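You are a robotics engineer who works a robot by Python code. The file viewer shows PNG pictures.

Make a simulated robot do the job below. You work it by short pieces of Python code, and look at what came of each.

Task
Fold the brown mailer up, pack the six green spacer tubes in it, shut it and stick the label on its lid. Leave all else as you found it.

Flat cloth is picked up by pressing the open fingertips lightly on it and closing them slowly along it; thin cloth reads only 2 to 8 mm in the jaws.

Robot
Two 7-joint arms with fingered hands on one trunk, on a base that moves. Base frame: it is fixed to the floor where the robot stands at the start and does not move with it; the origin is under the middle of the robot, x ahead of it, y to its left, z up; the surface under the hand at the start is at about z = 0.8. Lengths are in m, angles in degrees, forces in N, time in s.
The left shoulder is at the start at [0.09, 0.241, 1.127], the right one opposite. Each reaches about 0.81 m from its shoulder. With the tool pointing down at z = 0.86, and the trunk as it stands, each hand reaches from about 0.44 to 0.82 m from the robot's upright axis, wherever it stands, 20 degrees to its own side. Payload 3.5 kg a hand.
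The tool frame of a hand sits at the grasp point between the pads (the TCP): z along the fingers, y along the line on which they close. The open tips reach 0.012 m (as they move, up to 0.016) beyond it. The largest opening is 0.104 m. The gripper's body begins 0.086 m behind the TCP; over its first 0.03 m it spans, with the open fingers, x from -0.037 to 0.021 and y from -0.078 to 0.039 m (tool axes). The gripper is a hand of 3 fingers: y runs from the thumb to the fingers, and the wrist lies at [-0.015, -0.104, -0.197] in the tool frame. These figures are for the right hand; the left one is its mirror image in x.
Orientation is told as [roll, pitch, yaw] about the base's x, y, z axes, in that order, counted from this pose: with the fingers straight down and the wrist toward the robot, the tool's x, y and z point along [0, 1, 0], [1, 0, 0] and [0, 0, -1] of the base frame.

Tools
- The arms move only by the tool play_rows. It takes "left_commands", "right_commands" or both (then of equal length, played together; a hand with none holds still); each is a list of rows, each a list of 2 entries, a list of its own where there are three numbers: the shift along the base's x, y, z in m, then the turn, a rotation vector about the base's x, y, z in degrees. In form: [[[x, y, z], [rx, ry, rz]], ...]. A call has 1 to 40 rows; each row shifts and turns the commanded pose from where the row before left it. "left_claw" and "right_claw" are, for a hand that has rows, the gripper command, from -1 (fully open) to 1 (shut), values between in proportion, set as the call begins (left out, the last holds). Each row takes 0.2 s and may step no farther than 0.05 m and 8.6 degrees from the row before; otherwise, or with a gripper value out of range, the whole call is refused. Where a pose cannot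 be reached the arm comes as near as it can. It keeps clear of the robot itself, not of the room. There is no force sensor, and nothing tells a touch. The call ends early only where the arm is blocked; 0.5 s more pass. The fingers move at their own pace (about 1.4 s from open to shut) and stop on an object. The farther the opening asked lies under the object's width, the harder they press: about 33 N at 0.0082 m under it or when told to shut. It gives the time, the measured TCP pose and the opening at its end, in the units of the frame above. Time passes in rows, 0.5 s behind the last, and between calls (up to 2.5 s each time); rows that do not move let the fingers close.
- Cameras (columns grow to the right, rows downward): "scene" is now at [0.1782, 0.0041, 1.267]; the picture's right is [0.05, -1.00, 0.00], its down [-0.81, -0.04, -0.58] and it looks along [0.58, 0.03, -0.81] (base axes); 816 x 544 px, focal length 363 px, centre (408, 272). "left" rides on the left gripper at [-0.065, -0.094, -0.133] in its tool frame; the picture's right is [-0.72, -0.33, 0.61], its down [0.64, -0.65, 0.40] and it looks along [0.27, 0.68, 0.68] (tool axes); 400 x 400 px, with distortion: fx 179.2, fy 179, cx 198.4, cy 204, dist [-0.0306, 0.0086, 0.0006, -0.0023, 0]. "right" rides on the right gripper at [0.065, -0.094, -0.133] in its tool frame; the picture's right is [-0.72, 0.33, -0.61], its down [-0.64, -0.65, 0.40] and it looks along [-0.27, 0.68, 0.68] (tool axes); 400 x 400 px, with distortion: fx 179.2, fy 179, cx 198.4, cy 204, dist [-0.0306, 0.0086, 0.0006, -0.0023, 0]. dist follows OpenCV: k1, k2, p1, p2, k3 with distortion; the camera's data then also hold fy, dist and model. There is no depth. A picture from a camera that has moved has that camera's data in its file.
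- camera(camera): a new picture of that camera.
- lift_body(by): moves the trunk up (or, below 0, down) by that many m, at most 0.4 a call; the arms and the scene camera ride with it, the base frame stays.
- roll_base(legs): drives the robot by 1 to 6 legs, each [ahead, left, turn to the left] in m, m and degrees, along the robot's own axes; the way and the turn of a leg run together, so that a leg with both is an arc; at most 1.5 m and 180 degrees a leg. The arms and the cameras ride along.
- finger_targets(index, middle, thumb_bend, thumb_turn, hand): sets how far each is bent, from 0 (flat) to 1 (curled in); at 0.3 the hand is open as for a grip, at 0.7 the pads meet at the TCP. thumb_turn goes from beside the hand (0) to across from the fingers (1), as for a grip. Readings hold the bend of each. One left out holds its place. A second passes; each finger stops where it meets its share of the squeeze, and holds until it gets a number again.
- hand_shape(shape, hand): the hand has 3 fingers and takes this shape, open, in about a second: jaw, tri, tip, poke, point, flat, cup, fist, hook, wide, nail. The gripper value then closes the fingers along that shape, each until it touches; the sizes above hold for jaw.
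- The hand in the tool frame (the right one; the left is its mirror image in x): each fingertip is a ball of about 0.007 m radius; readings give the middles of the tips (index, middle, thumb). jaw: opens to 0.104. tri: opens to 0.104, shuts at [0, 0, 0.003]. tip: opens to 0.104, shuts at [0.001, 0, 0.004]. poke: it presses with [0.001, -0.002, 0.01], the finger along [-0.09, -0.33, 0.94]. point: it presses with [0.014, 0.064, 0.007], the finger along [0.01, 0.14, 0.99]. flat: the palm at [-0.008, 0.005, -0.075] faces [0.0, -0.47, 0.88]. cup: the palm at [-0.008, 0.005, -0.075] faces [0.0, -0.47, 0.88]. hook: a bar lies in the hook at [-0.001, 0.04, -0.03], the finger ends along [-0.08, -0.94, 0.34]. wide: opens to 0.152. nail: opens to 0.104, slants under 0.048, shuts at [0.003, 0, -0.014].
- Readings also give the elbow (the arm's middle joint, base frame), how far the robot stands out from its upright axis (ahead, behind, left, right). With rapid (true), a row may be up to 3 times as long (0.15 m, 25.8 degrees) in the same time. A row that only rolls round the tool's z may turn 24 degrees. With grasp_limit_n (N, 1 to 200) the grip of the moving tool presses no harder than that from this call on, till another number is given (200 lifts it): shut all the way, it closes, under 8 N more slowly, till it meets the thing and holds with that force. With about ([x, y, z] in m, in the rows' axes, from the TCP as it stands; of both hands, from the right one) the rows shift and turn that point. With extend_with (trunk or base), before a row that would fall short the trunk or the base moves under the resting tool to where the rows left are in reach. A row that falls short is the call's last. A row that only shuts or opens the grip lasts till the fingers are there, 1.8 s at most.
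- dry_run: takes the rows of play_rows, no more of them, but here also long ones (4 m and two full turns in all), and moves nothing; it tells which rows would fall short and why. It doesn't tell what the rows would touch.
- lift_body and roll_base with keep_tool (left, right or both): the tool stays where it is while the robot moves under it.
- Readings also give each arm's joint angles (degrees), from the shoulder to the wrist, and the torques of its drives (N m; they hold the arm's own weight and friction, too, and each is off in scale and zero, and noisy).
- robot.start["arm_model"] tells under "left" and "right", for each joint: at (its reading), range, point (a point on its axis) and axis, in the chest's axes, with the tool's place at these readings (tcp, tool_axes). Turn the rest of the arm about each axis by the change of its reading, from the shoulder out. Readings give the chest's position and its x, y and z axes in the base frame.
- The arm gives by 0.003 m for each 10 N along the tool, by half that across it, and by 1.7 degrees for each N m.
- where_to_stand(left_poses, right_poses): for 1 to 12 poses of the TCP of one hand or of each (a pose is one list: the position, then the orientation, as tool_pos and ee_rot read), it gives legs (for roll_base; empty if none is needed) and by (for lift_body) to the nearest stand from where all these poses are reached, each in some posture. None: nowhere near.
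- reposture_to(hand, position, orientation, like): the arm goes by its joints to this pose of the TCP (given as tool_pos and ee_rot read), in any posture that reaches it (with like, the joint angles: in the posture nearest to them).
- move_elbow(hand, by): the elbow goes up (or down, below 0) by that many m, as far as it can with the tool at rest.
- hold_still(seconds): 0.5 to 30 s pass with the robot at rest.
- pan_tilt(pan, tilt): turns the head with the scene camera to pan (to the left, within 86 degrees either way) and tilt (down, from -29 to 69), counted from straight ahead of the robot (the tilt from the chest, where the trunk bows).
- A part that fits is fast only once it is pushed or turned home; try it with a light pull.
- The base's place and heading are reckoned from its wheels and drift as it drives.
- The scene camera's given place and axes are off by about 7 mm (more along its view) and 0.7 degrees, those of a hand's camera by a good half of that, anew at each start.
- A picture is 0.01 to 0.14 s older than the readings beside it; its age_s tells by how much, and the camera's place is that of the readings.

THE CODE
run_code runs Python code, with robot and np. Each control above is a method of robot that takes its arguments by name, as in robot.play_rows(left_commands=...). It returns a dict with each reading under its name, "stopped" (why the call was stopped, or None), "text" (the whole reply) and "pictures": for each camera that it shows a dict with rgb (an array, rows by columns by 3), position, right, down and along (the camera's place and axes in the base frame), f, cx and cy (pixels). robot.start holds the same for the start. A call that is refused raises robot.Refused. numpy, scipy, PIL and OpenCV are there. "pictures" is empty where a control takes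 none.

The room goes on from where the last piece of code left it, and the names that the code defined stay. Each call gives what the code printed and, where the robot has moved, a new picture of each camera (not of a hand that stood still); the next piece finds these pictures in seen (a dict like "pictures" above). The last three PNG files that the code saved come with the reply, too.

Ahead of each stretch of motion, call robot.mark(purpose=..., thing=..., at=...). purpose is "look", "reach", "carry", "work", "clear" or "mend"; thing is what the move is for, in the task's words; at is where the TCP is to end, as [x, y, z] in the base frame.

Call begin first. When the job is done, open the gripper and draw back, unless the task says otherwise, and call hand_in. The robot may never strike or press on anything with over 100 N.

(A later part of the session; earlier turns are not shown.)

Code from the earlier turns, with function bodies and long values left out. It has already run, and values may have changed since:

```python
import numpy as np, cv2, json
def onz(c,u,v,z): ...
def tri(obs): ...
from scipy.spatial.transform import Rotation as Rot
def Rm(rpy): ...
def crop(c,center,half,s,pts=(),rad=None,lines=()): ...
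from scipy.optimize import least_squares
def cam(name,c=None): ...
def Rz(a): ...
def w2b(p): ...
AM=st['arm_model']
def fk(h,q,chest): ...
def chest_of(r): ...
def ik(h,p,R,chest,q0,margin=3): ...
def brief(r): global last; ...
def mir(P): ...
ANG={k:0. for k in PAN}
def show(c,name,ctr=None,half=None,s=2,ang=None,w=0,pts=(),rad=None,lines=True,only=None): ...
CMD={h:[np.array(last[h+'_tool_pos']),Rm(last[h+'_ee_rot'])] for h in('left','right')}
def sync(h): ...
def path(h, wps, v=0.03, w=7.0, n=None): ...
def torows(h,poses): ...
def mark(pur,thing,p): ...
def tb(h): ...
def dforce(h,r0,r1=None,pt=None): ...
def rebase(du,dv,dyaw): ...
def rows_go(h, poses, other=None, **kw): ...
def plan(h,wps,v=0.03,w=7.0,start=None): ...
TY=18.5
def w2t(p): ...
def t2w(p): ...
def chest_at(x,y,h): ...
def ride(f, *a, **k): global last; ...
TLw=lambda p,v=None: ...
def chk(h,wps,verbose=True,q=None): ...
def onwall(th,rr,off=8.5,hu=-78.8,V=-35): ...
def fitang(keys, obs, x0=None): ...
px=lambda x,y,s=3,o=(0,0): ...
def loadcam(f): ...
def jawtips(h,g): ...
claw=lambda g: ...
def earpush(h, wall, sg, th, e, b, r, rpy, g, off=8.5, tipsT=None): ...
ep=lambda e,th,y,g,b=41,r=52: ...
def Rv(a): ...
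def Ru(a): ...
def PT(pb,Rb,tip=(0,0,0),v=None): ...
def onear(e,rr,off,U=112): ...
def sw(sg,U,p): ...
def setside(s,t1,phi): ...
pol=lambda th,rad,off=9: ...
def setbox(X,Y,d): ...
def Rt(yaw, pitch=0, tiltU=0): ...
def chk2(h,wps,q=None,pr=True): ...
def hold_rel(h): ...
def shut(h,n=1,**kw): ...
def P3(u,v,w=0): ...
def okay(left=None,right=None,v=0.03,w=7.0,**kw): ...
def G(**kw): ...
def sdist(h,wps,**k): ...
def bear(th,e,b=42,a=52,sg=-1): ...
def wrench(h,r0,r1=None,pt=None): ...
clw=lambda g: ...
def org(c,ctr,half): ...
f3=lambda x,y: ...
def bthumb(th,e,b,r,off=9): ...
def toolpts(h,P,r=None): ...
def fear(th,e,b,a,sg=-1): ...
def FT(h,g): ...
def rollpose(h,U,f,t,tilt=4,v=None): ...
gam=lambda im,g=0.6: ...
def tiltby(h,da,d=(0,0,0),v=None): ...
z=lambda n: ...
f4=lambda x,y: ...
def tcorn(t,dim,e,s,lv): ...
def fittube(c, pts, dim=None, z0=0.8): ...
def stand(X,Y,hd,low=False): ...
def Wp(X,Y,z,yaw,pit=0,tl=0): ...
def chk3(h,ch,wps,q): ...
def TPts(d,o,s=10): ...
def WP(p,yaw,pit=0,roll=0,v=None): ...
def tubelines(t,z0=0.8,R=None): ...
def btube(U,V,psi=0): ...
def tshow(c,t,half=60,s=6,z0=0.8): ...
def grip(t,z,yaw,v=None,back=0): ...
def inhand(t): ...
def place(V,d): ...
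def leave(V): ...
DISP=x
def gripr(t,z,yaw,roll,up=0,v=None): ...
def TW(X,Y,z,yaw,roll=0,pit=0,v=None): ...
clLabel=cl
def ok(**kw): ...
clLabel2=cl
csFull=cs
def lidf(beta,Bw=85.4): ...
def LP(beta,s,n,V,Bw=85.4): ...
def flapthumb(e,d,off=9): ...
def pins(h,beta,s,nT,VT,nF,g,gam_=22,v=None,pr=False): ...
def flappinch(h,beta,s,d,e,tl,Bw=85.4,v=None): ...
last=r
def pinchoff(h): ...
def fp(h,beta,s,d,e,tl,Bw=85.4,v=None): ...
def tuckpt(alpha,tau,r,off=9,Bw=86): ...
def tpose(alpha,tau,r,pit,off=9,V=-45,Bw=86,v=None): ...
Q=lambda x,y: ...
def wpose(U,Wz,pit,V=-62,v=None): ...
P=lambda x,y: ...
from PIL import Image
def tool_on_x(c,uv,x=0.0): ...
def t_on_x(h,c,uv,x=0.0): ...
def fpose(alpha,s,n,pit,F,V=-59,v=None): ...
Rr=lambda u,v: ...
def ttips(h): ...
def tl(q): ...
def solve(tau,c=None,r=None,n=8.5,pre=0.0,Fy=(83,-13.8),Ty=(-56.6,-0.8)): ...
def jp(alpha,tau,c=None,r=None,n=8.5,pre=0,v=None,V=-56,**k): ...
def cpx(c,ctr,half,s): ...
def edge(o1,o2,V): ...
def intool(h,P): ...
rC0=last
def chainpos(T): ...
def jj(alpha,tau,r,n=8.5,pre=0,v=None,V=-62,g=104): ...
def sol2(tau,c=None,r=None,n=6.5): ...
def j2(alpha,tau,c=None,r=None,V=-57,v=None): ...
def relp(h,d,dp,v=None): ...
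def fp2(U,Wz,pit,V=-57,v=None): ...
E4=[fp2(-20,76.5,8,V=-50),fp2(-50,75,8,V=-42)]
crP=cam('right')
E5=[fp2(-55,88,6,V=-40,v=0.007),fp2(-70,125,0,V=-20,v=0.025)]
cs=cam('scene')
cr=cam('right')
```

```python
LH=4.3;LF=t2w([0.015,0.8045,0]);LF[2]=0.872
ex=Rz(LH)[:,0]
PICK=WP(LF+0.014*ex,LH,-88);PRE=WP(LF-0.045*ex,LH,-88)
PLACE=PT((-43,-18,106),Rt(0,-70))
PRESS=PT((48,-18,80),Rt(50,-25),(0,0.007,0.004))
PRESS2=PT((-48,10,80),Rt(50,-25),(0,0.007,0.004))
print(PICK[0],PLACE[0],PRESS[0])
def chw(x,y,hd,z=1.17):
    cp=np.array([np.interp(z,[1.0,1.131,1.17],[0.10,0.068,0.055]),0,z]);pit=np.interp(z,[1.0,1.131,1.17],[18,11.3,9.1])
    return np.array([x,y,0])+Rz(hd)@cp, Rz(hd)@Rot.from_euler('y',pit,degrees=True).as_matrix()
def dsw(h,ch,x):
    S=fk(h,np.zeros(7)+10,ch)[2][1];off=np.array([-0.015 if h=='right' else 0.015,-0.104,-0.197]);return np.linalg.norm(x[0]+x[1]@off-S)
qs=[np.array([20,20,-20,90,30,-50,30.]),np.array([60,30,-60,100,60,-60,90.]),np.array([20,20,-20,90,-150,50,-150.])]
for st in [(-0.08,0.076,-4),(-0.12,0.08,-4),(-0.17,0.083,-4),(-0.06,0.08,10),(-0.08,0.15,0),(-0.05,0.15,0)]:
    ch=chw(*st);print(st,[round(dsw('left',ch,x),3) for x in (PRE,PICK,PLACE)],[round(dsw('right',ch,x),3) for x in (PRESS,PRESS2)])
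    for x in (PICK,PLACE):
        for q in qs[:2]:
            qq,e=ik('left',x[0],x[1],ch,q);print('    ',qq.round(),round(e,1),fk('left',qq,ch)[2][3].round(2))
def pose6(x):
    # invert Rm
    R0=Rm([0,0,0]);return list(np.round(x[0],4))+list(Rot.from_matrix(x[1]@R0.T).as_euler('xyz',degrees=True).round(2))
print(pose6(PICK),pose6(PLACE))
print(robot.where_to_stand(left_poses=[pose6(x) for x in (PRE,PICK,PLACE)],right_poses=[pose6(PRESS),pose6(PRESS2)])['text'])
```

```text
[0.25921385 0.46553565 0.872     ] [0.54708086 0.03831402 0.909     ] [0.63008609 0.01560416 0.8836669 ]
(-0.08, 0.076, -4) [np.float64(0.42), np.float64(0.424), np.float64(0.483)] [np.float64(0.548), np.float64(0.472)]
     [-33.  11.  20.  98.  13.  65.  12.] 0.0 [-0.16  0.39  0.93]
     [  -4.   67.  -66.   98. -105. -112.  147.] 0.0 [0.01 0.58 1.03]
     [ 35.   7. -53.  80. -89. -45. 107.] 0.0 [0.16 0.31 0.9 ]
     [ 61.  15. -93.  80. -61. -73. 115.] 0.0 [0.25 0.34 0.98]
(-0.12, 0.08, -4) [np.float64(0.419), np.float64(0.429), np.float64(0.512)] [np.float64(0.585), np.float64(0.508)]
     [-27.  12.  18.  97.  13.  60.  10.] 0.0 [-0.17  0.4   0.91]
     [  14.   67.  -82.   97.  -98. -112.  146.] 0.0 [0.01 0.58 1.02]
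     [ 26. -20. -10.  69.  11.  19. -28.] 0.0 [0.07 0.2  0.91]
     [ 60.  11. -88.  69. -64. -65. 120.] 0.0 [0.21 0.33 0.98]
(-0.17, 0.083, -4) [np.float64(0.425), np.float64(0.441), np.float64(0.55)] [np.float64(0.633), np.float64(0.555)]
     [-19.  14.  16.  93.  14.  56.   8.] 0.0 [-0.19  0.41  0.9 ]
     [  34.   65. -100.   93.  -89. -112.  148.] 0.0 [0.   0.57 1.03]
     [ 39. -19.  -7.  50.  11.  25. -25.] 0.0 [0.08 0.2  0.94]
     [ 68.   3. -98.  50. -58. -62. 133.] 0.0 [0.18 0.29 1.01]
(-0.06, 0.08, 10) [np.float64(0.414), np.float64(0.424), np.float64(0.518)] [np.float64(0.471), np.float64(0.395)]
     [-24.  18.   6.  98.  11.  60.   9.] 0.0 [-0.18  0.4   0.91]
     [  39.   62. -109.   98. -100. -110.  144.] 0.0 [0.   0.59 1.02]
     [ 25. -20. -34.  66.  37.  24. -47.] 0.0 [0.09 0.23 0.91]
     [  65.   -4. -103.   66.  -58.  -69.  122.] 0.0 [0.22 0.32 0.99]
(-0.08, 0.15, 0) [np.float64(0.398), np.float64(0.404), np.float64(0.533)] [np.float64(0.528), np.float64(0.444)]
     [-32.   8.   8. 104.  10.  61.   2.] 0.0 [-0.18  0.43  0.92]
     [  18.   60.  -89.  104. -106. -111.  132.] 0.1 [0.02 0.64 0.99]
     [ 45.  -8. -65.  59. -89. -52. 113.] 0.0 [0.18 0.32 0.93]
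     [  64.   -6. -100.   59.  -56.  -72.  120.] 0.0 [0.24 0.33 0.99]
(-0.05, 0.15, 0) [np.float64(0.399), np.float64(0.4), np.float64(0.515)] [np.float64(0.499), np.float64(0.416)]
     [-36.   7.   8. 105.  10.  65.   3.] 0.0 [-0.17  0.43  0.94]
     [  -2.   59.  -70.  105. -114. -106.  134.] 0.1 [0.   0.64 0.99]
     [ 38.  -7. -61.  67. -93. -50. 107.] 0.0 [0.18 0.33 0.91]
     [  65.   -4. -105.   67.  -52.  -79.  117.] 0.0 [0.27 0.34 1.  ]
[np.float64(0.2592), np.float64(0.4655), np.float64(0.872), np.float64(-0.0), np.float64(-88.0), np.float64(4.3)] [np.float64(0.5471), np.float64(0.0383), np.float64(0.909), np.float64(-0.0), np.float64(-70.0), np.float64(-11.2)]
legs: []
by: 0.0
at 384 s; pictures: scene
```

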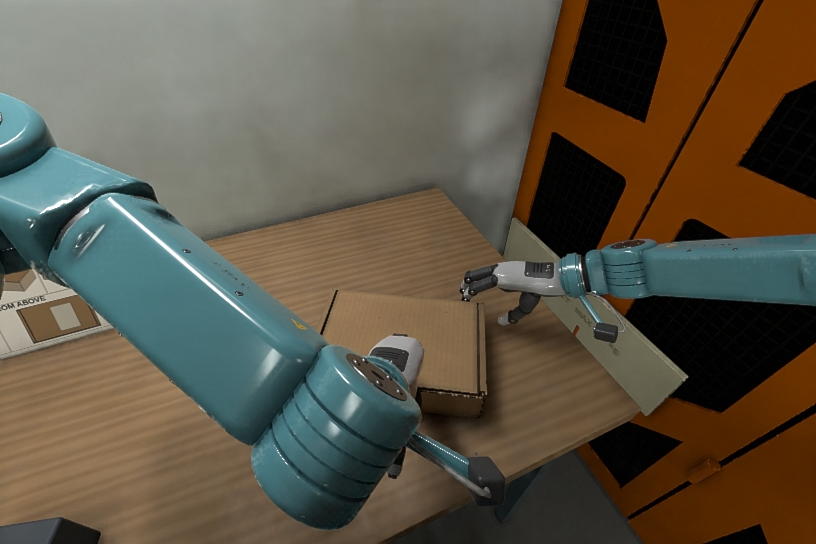

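```python
Rx=[PT((102,-141,70),Rt(75,-25),v=0.02),PT((105,-200,170),Rt(52,-15))]
print(ok(right=Rx)); chk2('right',Rx)
mark('clear','mailer',Rx[-1][0])
G(right=Rx,v=0.035,w=7)
mark('reach','label',PRE[0])
b0=last['robot x, y, heading'];print(b0)
r=ride(robot.roll_base,legs=[[-0.165,0.0,4.0]]);sync('left');sync('right')
print(w2b(CMD['left'][0]),w2b(CMD['right'][0]))
r=robot.pan_tilt(pan=22,tilt=42);brief(r)
cs=cam('scene')
Image.fromarray(cs['rgb']).resize((1632,1088),Image.LANCZOS).save('s.png')
```

```text
(True, '')
    r [ 102. -141.   70.] [ 103.   40. -129.   81.   17.   28.   66.] 0.0 elb [-0.11 -0.04  0.37]
    r [ 105. -200.  170.] [ 134.   45. -146.  103.  -36.    7.  143.] 0.1 elb [-0.17 -0.04  0.48]
t 386.0 stopped None
  left pos [0.454, 0.0515, 0.9276] box [-136.9  -23.1  124.6] rot [-0.3, 0.0, -11.3] w 0.1055 wide [0.31, 0.3, 0.34, 0.97] q [107.4, 12.7, -105.7, 136.6, 52.6, -92.6, 120.3] elb [0.4951, 0.3148, 1.2023]
  right pos [0.6554, -0.171, 0.9721] box [ 103.9 -202.3  169.1] rot [0.1, -14.8, 40.5] w 0.0573 jaw [0.48, 0.48, 0.48, 1.0] q [135.4, 44.8, -147.8, 103.4, -29.4, 6.7, 137.3] elb [0.3392, -0.3975, 1.2797]
  err right [-1.1 -2.3 -0.9] [-0.1  0.2 -0.3]
[0.0992, 0.0671, -4.4]
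t 387.9 stopped None
  left pos [0.2907, 0.0825, 0.9287] box [-303.1  -24.5  125.7] rot [-0.1, 0.0, -7.2] w 0.1055 wide [0.31, 0.3, 0.34, 0.97] q [107.4, 12.7, -105.7, 136.6, 52.6, -92.6, 120.3] elb [0.3129, 0.3526, 1.1991]
  right pos [0.5089, -0.1232, 0.9721] box [ -49.1 -183.9  169.1] rot [-0.1, -15.0, 44.7] w 0.0573 jaw [0.48, 0.48, 0.48, 1.0] q [135.4, 44.8, -147.8, 103.4, -29.2, 6.7, 137.1] elb [0.2119, -0.3718, 1.2758]
[-0.06, 0.073, -0.2]
[-0.30308056 -0.0244535   0.1257    ] [-0.04908214 -0.18385404  0.1691    ]
t 389.1 stopped None
  left pos [0.29, 0.083, 0.9288] box [-303.9  -24.1  125.8] rot [-0.1, 0.0, -7.2] w 0.1055 wide [0.31, 0.3, 0.34, 0.97] q [107.3, 12.7, -105.7, 136.6, 52.6, -92.6, 120.3] elb [0.3131, 0.3504, 1.2003]
  right pos [0.5088, -0.1236, 0.9727] box [ -49.1 -184.3  169.7] rot [-0.1, -15.0, 44.7] w 0.0573 jaw [0.48, 0.48, 0.48, 1.0] q [135.4, 44.8, -147.8, 103.4, -29.2, 6.7, 137.1] elb [0.2119, -0.3718, 1.2758]
at 389 s; pictures: scene, right, left, s.png
```

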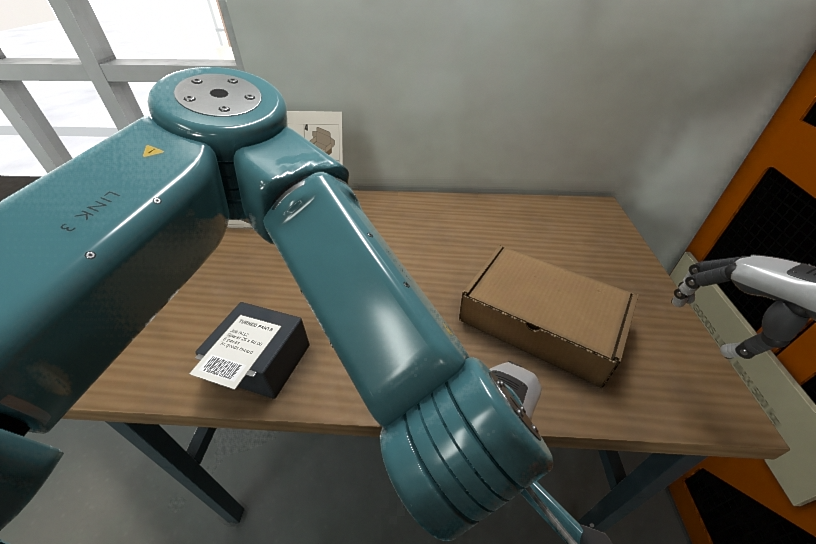

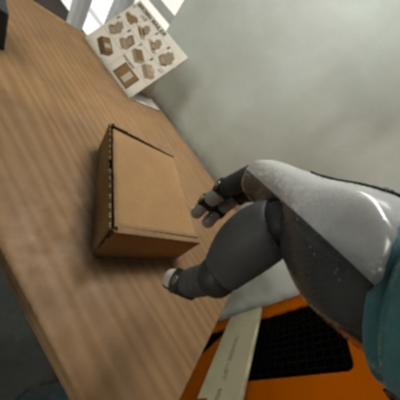

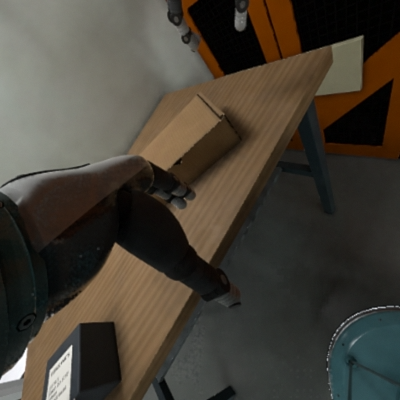

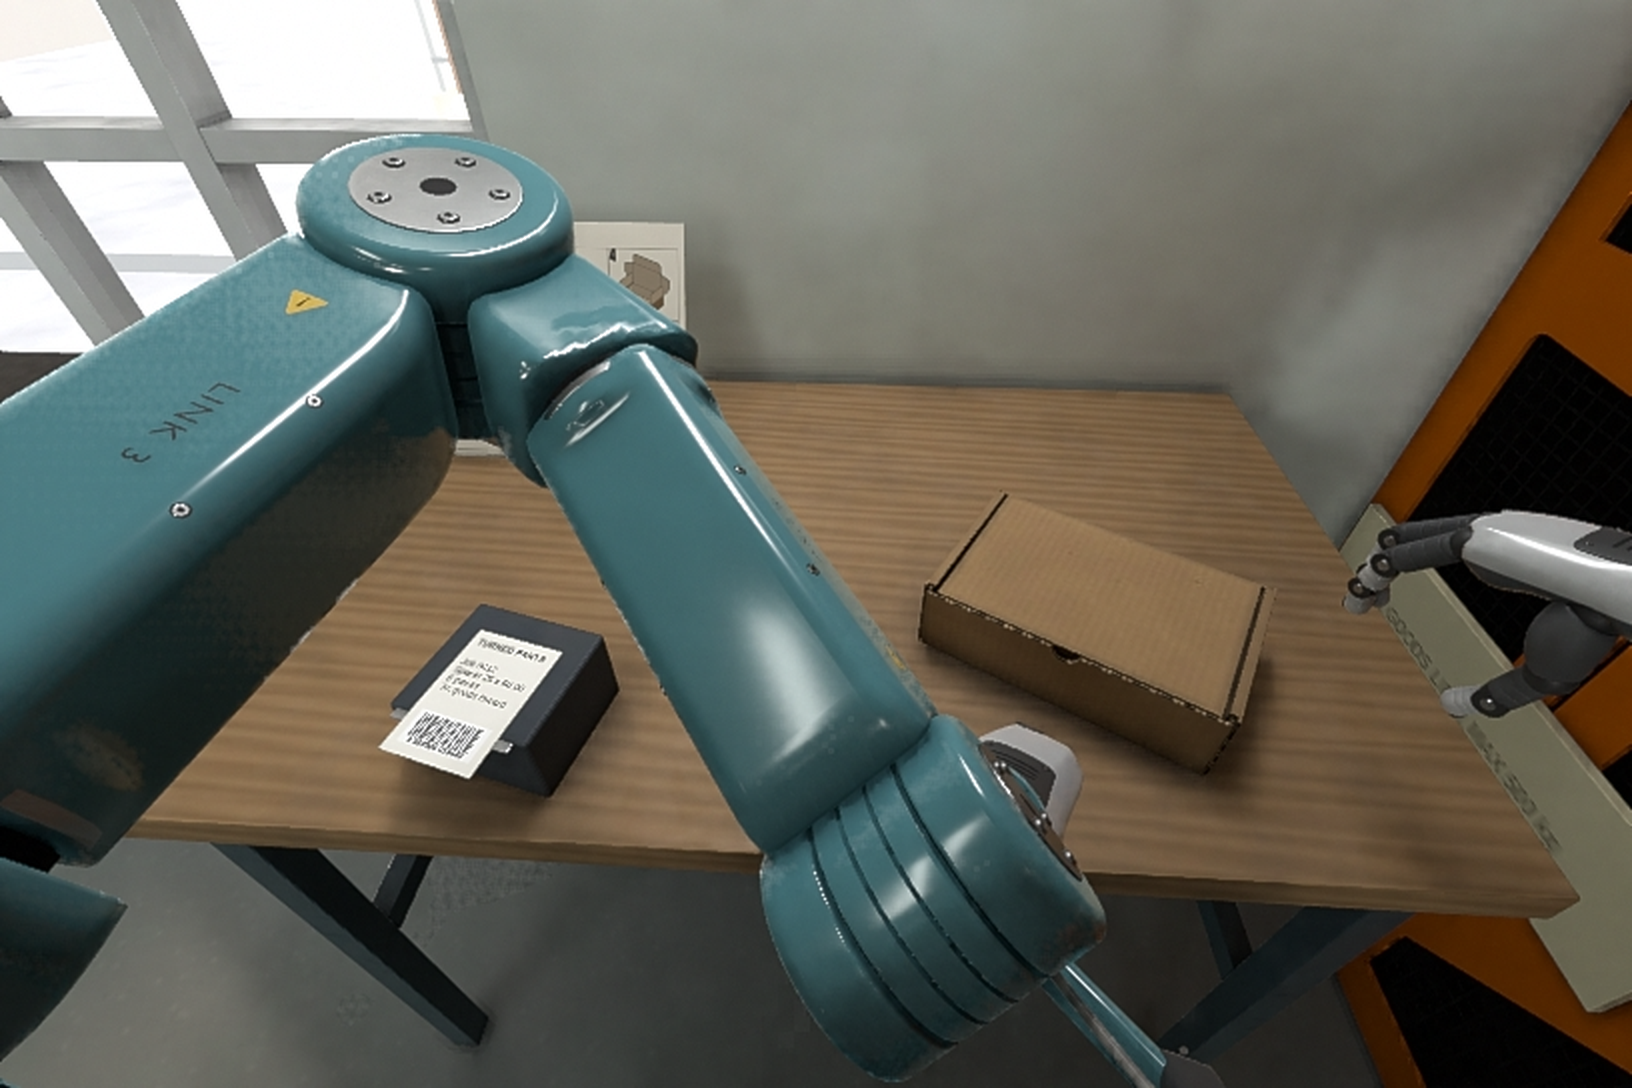

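```python
cl=cam('left');cr=cam('right');csL=cs;clL=cl;crL=cr
Image.fromarray(crop(cs,(250,350),(80,62),8)).save('a.png')
Image.fromarray(gam(crop(cl,(80,355),(60,45),10))).save('b.png')
im=show(cs,'c.png',(0,0,0.05),(110,85),6,only=['lid','F'])
```

```text
at 389 s; pictures: a.png, b.png, c.png
```

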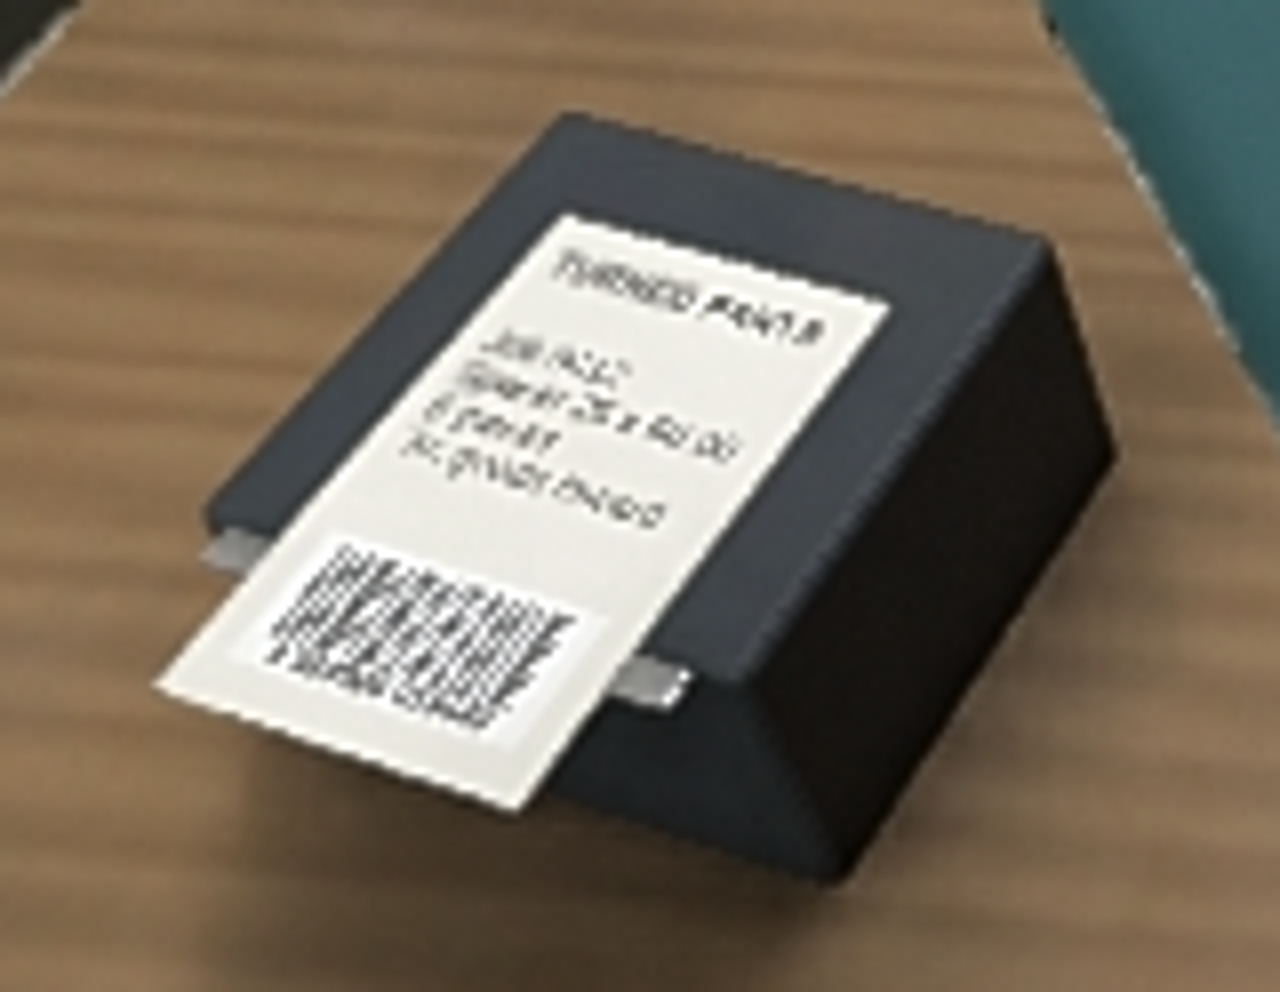

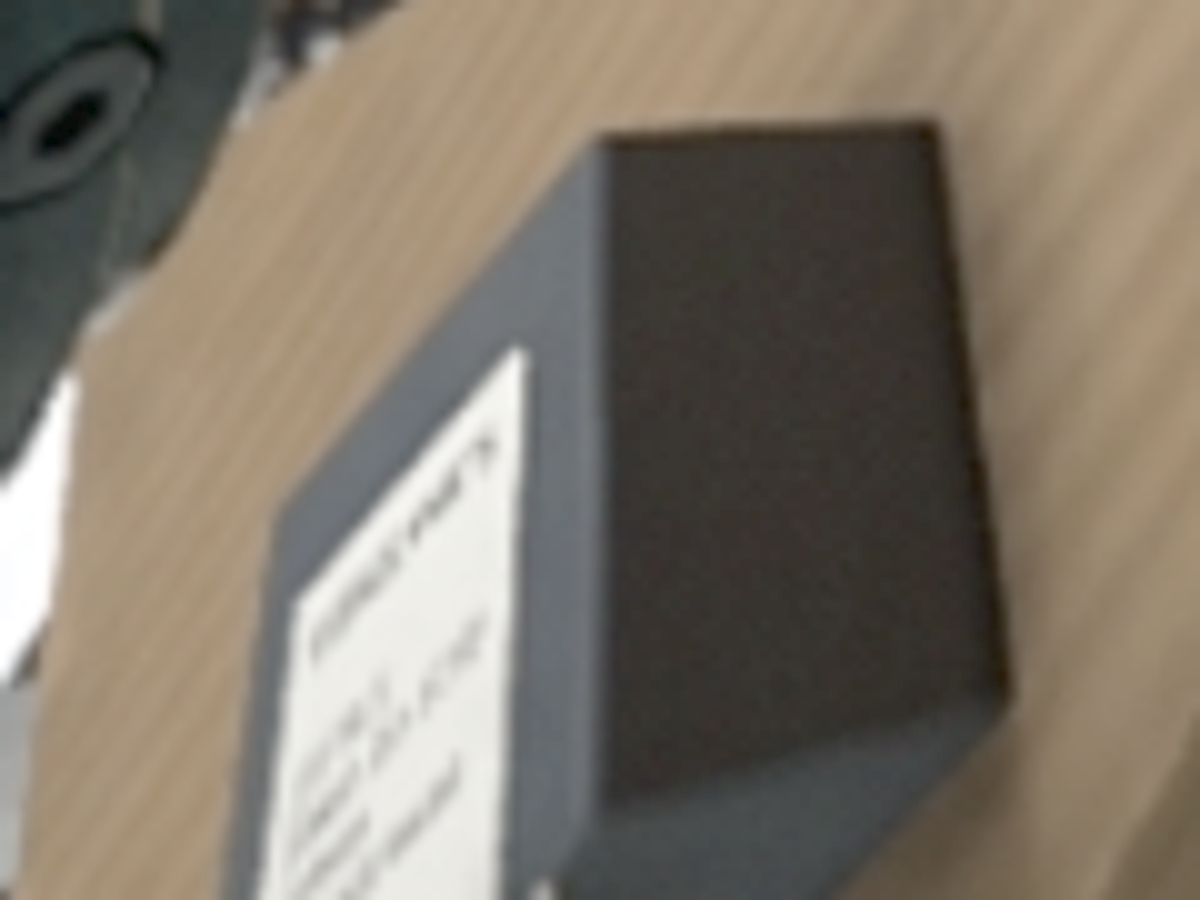

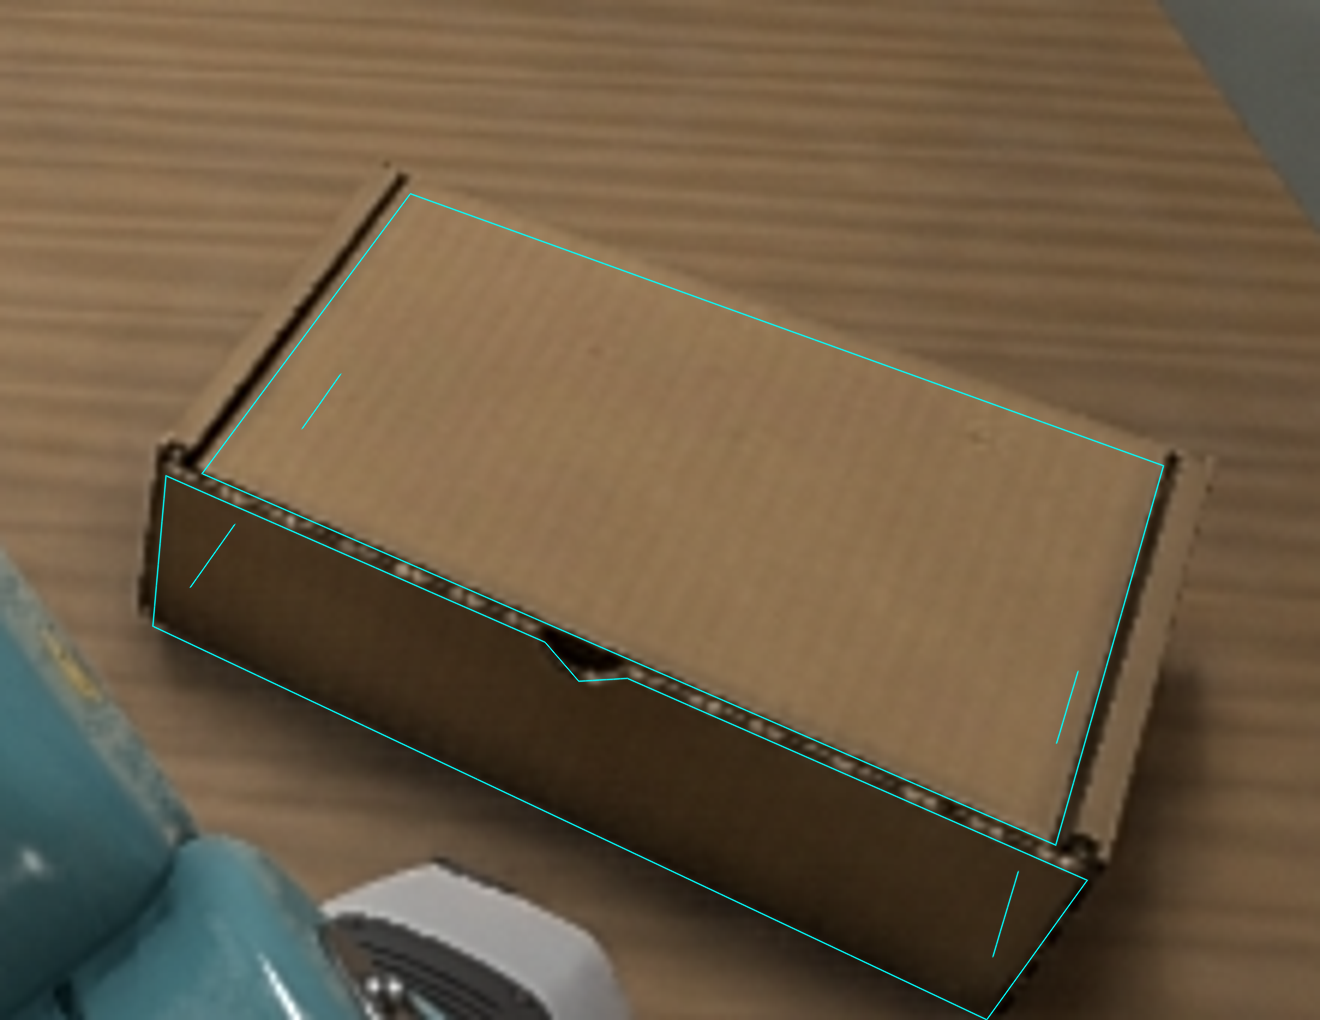

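```python
Sa=cpx(cs,(250,350),(80,62),8);Lb=cpx(cl,(80,355),(60,45),10)
for nm,a,b in [('BL',Sa(566,212),Lb(295,602)),('BR',Sa(892,302),Lb(527,343)),('dispBRtop',Sa(1048,240),Lb(597,135)),('dispBRbot',Sa(1118,455),Lb(942,118)),('dispFRbot',Sa(843,888),Lb(1015,703))]:
    p,e=tri([(cs,*a),(cl,*b)]);print(nm,p.round(4),e)
LC={k:onz(cs,*Sa(*uv),0.872) for k,uv in dict(BL=(566,212),BR=(892,302),FR=(518,815),FL=(152,685),barR=(672,712),barL=(200,560),dFR=(745,685)).items()}
for k,v in LC.items(): print(k,np.round(v,4),w2t(v).round(3))
d=(LC['BL']+LC['BR']-LC['FL']-LC['FR'])/2;print(np.linalg.norm(d),np.degrees(np.arctan2(d[1],d[0])),np.linalg.norm(LC['BL']-LC['BR']),np.linalg.norm(LC['FL']-LC['FR']))
LH=np.degrees(np.arctan2(d[1],d[0]));LF=(LC['FL']+LC['FR'])/2;ex=Rz(LH)[:,0];print('bar',(LC['barR']-LF)@ex,(LC['barL']-LF)@ex,(LC['dFR']-LF)@ex)
ch=chest_of(last);q0=np.array(last['left_joint angles'])
PRE=WP(LF-0.05*ex+[0,0,0.002],LH,-86);PICK=WP(LF+0.012*ex,LH,-86)
for x in (PRE,PICK):
    for s in ([-30,15,10,98,13,62,10.],[-25,25,-5,98,25,65,0.]):
        qq,e=ik('left',x[0],x[1],ch,np.array(s));print(qq.round(),round(e,1),fk('left',qq,ch)[2][3].round(3))
qP=ik('left',PRE[0],PRE[1],ch,np.array([-30,20,5,98,18,62,5.]))[0]
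for t in np.linspace(0,1,11):
    q=q0+(qP-q0)*t;p,R,pts=fk('left',q,ch);print(round(t,1),'tcp',w2t(p).round(2),'wrist',w2t(pts[5]).round(2),'elb',w2t(pts[3]).round(2))
```

```text
BL [0.3583 0.5069 0.8786] [array([-0.,  0.]), array([-0., -0.])]
BR [0.3649 0.4333 0.8757] [array([-0.2,  0.2]), array([-0. , -0.3])]
dispBRtop [0.3914 0.4151 0.8741] [array([-0.,  0.]), array([-0., -0.])]
dispBRbot [0.3918 0.4146 0.8022] [array([-0.,  0.]), array([-0., -0.])]
dispFRbot [0.2846 0.4054 0.8038] [array([-0. ,  0.1]), array([-0. , -0.1])]
BL [0.3622 0.5129 0.872 ] [0.141 0.813 0.072]
BR [0.3676 0.436  0.872 ] [0.122 0.739 0.072]
FR [0.2508 0.426  0.872 ] [0.008 0.766 0.072]
FL [0.2465 0.5042 0.872 ] [0.029 0.842 0.072]
barR [0.2767 0.4149 0.872 ] [0.029 0.748 0.072]
barL [0.2696 0.5168 0.872 ] [0.055 0.846 0.072]
dFR [0.2859 0.4065 0.872 ] [0.035 0.737 0.072]
0.11662509366182762 4.5976264273948635 0.07708085443254646 0.0782806110685327
bar 0.023919504476184416 0.02506055797582141 0.03242089863411546
[-44.  13.  17. 102.  15.  70.  11.] 0.0 [-0.203  0.385  0.967]
[-46.  24.   8. 102.  28.  74.  -1.] 0.0 [-0.197  0.436  0.987]
[-35.  15.  16. 100.  16.  62.  10.] 0.0 [-0.166  0.396  0.937]
[-37.  25.   7. 100.  30.  66.  -2.] 0.0 [-0.161  0.443  0.956]
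0.0 tcp [-0.06  0.43  0.13] wrist [-0.15  0.49  0.32] elb [0.04 0.67 0.4 ]
0.1 tcp [-0.15  0.35  0.14] wrist [-0.15  0.47  0.33] elb [0.04 0.68 0.33]
0.2 tcp [-0.2   0.3   0.19] wrist [-0.13  0.46  0.32] elb [0.02 0.68 0.26]
0.3 tcp [-0.19  0.26  0.25] wrist [-0.1   0.46  0.31] elb [-0.01  0.7   0.19]
0.4 tcp [-0.13  0.26  0.3 ] wrist [-0.07  0.48  0.27] elb [-0.05  0.72  0.14]
0.5 tcp [-0.04  0.29  0.3 ] wrist [-0.04  0.5   0.22] elb [-0.11  0.75  0.1 ]
0.6 tcp [0.04 0.36 0.26] wrist [-0.03  0.55  0.15] elb [-0.18  0.77  0.08]
0.7 tcp [0.09 0.47 0.19] wrist [-0.05  0.61  0.08] elb [-0.25  0.81  0.07]
0.8 tcp [0.09 0.59 0.12] wrist [-0.08  0.69  0.02] elb [-0.31  0.84  0.09]
0.9 tcp [0.04 0.71 0.08] wrist [-0.15  0.78 -0.01] elb [-0.38  0.87  0.12]
1.0 tcp [-0.03  0.82  0.07] wrist [-0.22  0.88 -0.02] elb [-0.43  0.89  0.18]
at 389 s; pictures: none, as the robot has not moved
```

```python
def dr(h,wps,v=0.035,w=7):
    t=robot.dry_run(**{h+'_commands':torows(h,path(h,wps,v,w))})
    return t
W1=[WP(LF-0.075*ex+[0,-0.06,0.02],LH,-75),PRE,PICK]
t=dr('left',W1);print(t['text']);print([k for k in t])
q=q0.copy()
for p,R in plan('left',W1,0.035,7):
    q,e=ik('left',p,R,ch,q,margin=1);pts=fk('left',q,ch)[2];print(w2t(p).round(2),q.round(),round(e,1),w2t(pts[3]).round(2),w2t(pts[5]).round(2))
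```

```text
left hand would fall short: row 1, 2, 3, 4, 5, 6, 7, 8, 9, 10, 11, 12, 13 (row 1: the arm would meet the robot's body; short by 0.011 m and 3.0 degrees; another posture of the arm reaches the last pose; with extend_with the robot looks for a place from which the rows are in reach)
left fingertips at the last pose, as now bent (base frame): [[0.268, 0.461, 0.929], [0.268, 0.478, 0.93], [0.257, 0.466, 0.811]]
['stopped', 'text', 'left hand would fall short', 'left fingertips at the last pose, as now bent (base frame)', 'pictures']
[-0.06  0.46  0.13] [ 116.    8. -116.  143.   50.  -92.  134.] 6.0 [0.03 0.66 0.44] [-0.17  0.51  0.31]
[-0.06  0.49  0.12] [ 133.  -11. -127.  143.   57.  -84.  156.] 29.4 [-0.04  0.58  0.51] [-0.19  0.51  0.29]
[-0.07  0.52  0.12] [ 125.  -22. -131.  143.   60. -101.  169.] 46.7 [-0.06  0.53  0.47] [-0.23  0.53  0.25]
[-0.07  0.55  0.12] [ 115.  -22. -136.  143.   58. -114.  171.] 58.8 [-0.04  0.52  0.42] [-0.24  0.54  0.22]
[-0.07  0.58  0.11] [ 114.  -22. -139.  143.   60. -114.  171.] 77.3 [-0.04  0.52  0.41] [-0.24  0.55  0.21]
[-0.07  0.61  0.11] [ 113.  -22. -143.  143.   60. -114.  171.] 99.0 [-0.04  0.52  0.41] [-0.23  0.56  0.2 ]
[-0.07  0.64  0.11] [ 111.  -22. -146.  143.   62. -114.  171.] 121.8 [-0.04  0.52  0.4 ] [-0.22  0.56  0.2 ]
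[-0.07  0.67  0.1 ] [ 112.  -22. -146.  143.   67. -114.  171.] 146.1 [-0.04  0.52  0.4 ] [-0.22  0.56  0.2 ]
[-0.07  0.7   0.1 ] [ 112.  -22. -146.  143.   72. -114.  171.] 171.4 [-0.04  0.52  0.4 ] [-0.22  0.56  0.2 ]
[-0.07  0.73  0.1 ] [ 112.  -20. -146.  143.   76. -114.  171.] 197.6 [-0.03  0.53  0.4 ] [-0.22  0.56  0.2 ]
[-0.07  0.76  0.09] [ 112.  -17. -146.  143.   78. -114.  171.] 224.5 [-0.02  0.54  0.41] [-0.21  0.56  0.2 ]
[-0.06  0.79  0.08] [ 113.   -8. -146.  143.   75. -114.  171.] 244.6 [0.01 0.59 0.42] [-0.18  0.57  0.21]
[-0.03  0.81  0.08] [ 114.    8. -146.  143.   67. -114.  171.] 264.3 [0.04 0.66 0.42] [-0.14  0.58  0.22]
[-0.    0.81  0.07] [  -3.   69.  -73.  102. -108. -114.  145.] 0.0 [-0.19  1.    0.23] [-0.2   0.87 -0.02]
[0.03 0.8  0.07] [   1.   69.  -71.  100. -105. -109.  146.] 0.0 [-0.18  0.99  0.23] [-0.16  0.86 -0.02]
at 389 s; pictures: scene
```

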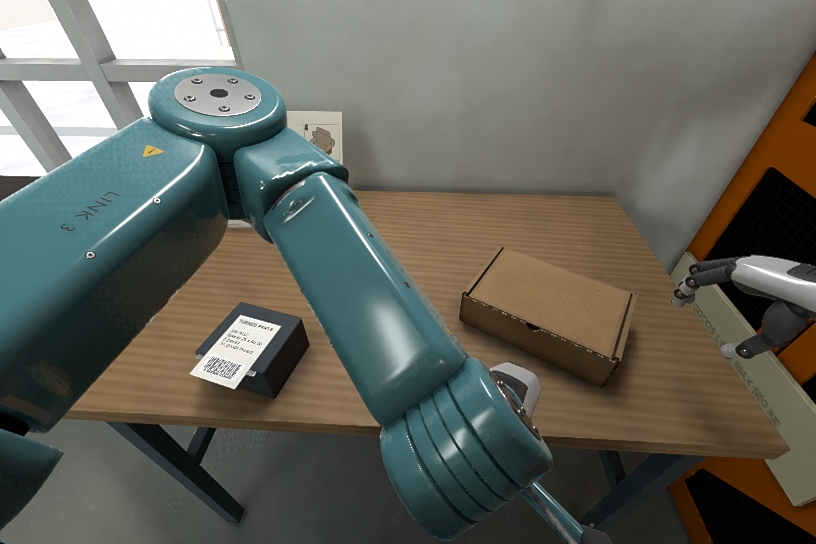

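```python
def dbox(p):
    # distance to dispenser+label block and to the table slab
    q=Rz(LH).T@(p-LF);d1=np.linalg.norm(np.maximum(0,np.maximum(np.array([0,-0.06,-0.075])-q,q-np.array([0.142,0.06,0.004]))))
    t=w2t(p);d2=np.linalg.norm(np.maximum(0,np.maximum(np.array([0,-0.2,-0.04])-t,t-np.array([0.7,1.1,0]))))
    return min(d1,d2)
def clear(q,ch,g=0.06):
    p,R,pts=fk('left',q,ch);S,E,Wr=pts[1],pts[3],pts[5];out=[]
    for a,b,r in [(S,E,0.06),(E,Wr,0.06),(Wr,p+R@[0,-0.02,-0.1],0.045),(p+R@[0,-g,0],p+R@[0,-0.05,-0.06],0.012),(p+R@[0,g,0],p+R@[0,0.05,-0.06],0.02),(p+R@[-0.065,-0.094,-0.133],p+R@[-0.065,-0.094,-0.133],0.03)]:
        out.append(min(dbox(a+(b-a)*s) for s in np.linspace(0,1,5))-r)
    return min(out),p
def ikq(x,ch,q,j,val):
    rg=np.array(AM['left']['range'])
    def f(qq):
        a,B,_=fk('left',qq,ch);return np.r_[(a-x[0])*1000,np.degrees(Rot.from_matrix(B@x[1].T).as_rotvec())*3,(qq[j]-val)*0.3]
    s=least_squares(f,q,bounds=(rg[:,0]+3,rg[:,1]-3),max_nfev=60);return s.x,np.linalg.norm(s.fun[:6])
res=[]
for X in (-0.06,-0.02):
  for Y in (0.70,0.79):
    for z in (0.93,0.98):
      for pit in (-70,-85):
        for q2 in (20,35,50):
            x=TW(X,Y,z,LH-TY,0,pit);qq,e=ikq(x,ch,np.array([-25,q2,0,110,25,60,0.]),1,q2)
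            if e>1 or qq[5]<10: continue
            cs_=[clear(q0+(qq-q0)*t,ch) for t in np.linspace(0,1,15)]
            P=np.array([c[1] for c in cs_]);u=(P[-1]-P[0])/np.linalg.norm(P[-1]-P[0]);dev=np.linalg.norm((P-P[0])-np.outer(np.clip((P-P[0])@u,0,1),u),axis=1).max()
            res.append((round(min(c[0] for c in cs_[1:]),3),round(dev,2),X,Y,z,pit,qq.round().tolist()))
for r_ in sorted(res,reverse=True)[:25]: print(r_)
print('start',clear(q0,ch))
```

```text
(np.float64(0.039), np.float64(0.22), -0.02, 0.7, 0.98, -85, [-43.0, 50.0, -20.0, 135.0, 55.0, 74.0, -51.0])
(np.float64(0.037), np.float64(0.21), -0.06, 0.7, 0.93, -85, [-38.0, 50.0, -35.0, 124.0, 50.0, 86.0, -50.0])
(np.float64(0.036), np.float64(0.22), -0.02, 0.7, 0.93, -70, [-48.0, 50.0, -19.0, 136.0, 66.0, 66.0, -55.0])
(np.float64(0.036), np.float64(0.2), -0.02, 0.7, 0.93, -85, [-34.0, 50.0, -30.0, 123.0, 55.0, 80.0, -48.0])
(np.float64(0.035), np.float64(0.22), -0.06, 0.7, 0.98, -85, [-48.0, 50.0, -25.0, 135.0, 49.0, 79.0, -52.0])
(np.float64(0.034), np.float64(0.27), -0.02, 0.79, 0.98, -70, [-63.0, 10.0, 28.0, 140.0, 23.0, 34.0, 8.0])
(np.float64(0.033), np.float64(0.23), -0.06, 0.7, 0.93, -70, [-52.0, 50.0, -24.0, 137.0, 59.0, 72.0, -55.0])
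(np.float64(0.032), np.float64(0.27), -0.06, 0.79, 0.98, -85, [-63.0, 13.0, 19.0, 130.0, 24.0, 61.0, 1.0])
(np.float64(0.032), np.float64(0.2), -0.06, 0.79, 0.93, -85, [-58.0, 50.0, -10.0, 119.0, 49.0, 89.0, -31.0])
(np.float64(0.031), np.float64(0.26), -0.02, 0.7, 0.98, -85, [-50.0, 20.0, -0.0, 135.0, 32.0, 51.0, -24.0])
(np.float64(0.031), np.float64(0.26), -0.06, 0.7, 0.93, -85, [-51.0, 20.0, -6.0, 124.0, 26.0, 64.0, -23.0])
(np.float64(0.03), np.float64(0.26), -0.02, 0.7, 0.93, -70, [-54.0, 20.0, -0.0, 136.0, 40.0, 40.0, -30.0])
(np.float64(0.03), np.float64(0.25), -0.02, 0.7, 0.93, -85, [-45.0, 20.0, -4.0, 123.0, 29.0, 58.0, -22.0])
(np.float64(0.029), np.float64(0.24), -0.02, 0.7, 0.98, -85, [-49.0, 35.0, -9.0, 135.0, 45.0, 61.0, -39.0])
(np.float64(0.029), np.float64(0.23), -0.02, 0.7, 0.93, -85, [-42.0, 35.0, -15.0, 123.0, 43.0, 67.0, -36.0])
(np.float64(0.029), np.float64(0.23), -0.06, 0.7, 0.93, -85, [-48.0, 35.0, -18.0, 124.0, 39.0, 73.0, -37.0])
(np.float64(0.028), np.float64(0.27), -0.06, 0.7, 0.98, -85, [-57.0, 20.0, -3.0, 135.0, 28.0, 58.0, -24.0])
(np.float64(0.028), np.float64(0.26), -0.02, 0.79, 0.98, -85, [-58.0, 20.0, 18.0, 129.0, 31.0, 56.0, -4.0])
(np.float64(0.028), np.float64(0.26), -0.06, 0.7, 0.93, -70, [-61.0, 20.0, -3.0, 137.0, 34.0, 47.0, -29.0])
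(np.float64(0.028), np.float64(0.25), -0.06, 0.79, 0.93, -85, [-58.0, 20.0, 10.0, 119.0, 27.0, 69.0, -5.0])
(np.float64(0.027), np.float64(0.25), -0.02, 0.79, 0.93, -70, [-62.0, 20.0, 19.0, 131.0, 33.0, 44.0, -6.0])
(np.float64(0.027), np.float64(0.24), -0.02, 0.7, 0.93, -70, [-52.0, 35.0, -8.0, 136.0, 55.0, 52.0, -45.0])
(np.float64(0.026), np.float64(0.24), -0.06, 0.7, 0.98, -85, [-55.0, 35.0, -12.0, 135.0, 40.0, 67.0, -40.0])
(np.float64(0.025), np.float64(0.24), -0.02, 0.79, 0.93, -70, [-63.0, 25.0, 16.0, 130.0, 40.0, 47.0, -12.0])
(np.float64(0.025), np.float64(0.24), -0.06, 0.7, 0.93, -70, [-59.0, 35.0, -12.0, 137.0, 49.0, 58.0, -44.0])
start (np.float64(0.1080742992916404), array([0.2900444 , 0.08230006, 0.92765126]))
at 389 s; pictures: none, as the robot has not moved
```

```python
x=TW(-0.065,0.75,0.93,LH-TY,0,-85);qq,e=ikq(x,ch,np.array([-40,48,-20,120,50,80,-40.]),1,47)
print(qq.round(),e,fk('left',qq,ch)[2][3].round(3),w2t(fk('left',qq,ch)[2][3]).round(3))
cl_=[clear(q0+(qq-q0)*t,ch) for t in np.linspace(0,1,15)];print([round(c[0],3) for c in cl_]);print([w2t(c[1]).round(2).tolist() for c in cl_])
assert min(c[0] for c in cl_)>0.028
p6=[float(v) for v in pose6(x)]
mark('reach','label',PICK[0])
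try:
    r=robot.reposture_to(hand='left',position=p6[:3],orientation=p6[3:],like=[float(v) for v in qq.round(1)]);brief(r);print(r['text'][:300]);sync('left')
except robot.Refused as e: print('refused',e)
cs=cam('scene');cl=cam('left')
Image.fromarray(cs['rgb']).resize((1632,1088),Image.LANCZOS).save('s.png')
Image.fromarray(gam(cl['rgb'])).resize((1200,1200),Image.LANCZOS).save('l.png')
```

```text
[-53.  47. -17. 122.  46.  85. -37.] 3.1054948172947716e-13 [-0.159  0.526  1.041] [-0.349  0.991  0.241]
[np.float64(0.108), np.float64(0.113), np.float64(0.156), np.float64(0.103), np.float64(0.057), np.float64(0.032), np.float64(0.043), np.float64(0.07), np.float64(0.093), np.float64(0.109), np.float64(0.109), np.float64(0.099), np.float64(0.077), np.float64(0.072), np.float64(0.062)]
[[-0.06, 0.43, 0.13], [-0.13, 0.4, 0.11], [-0.19, 0.37, 0.12], [-0.23, 0.35, 0.14], [-0.24, 0.33, 0.18], [-0.23, 0.32, 0.2], [-0.2, 0.32, 0.22], [-0.15, 0.34, 0.23], [-0.11, 0.37, 0.21], [-0.07, 0.41, 0.19], [-0.05, 0.47, 0.17], [-0.03, 0.53, 0.14], [-0.03, 0.61, 0.13], [-0.04, 0.68, 0.12], [-0.06, 0.75, 0.13]]
refused it found no way there; nothing moved
at 389 s; pictures: scene, s.png, l.png
```

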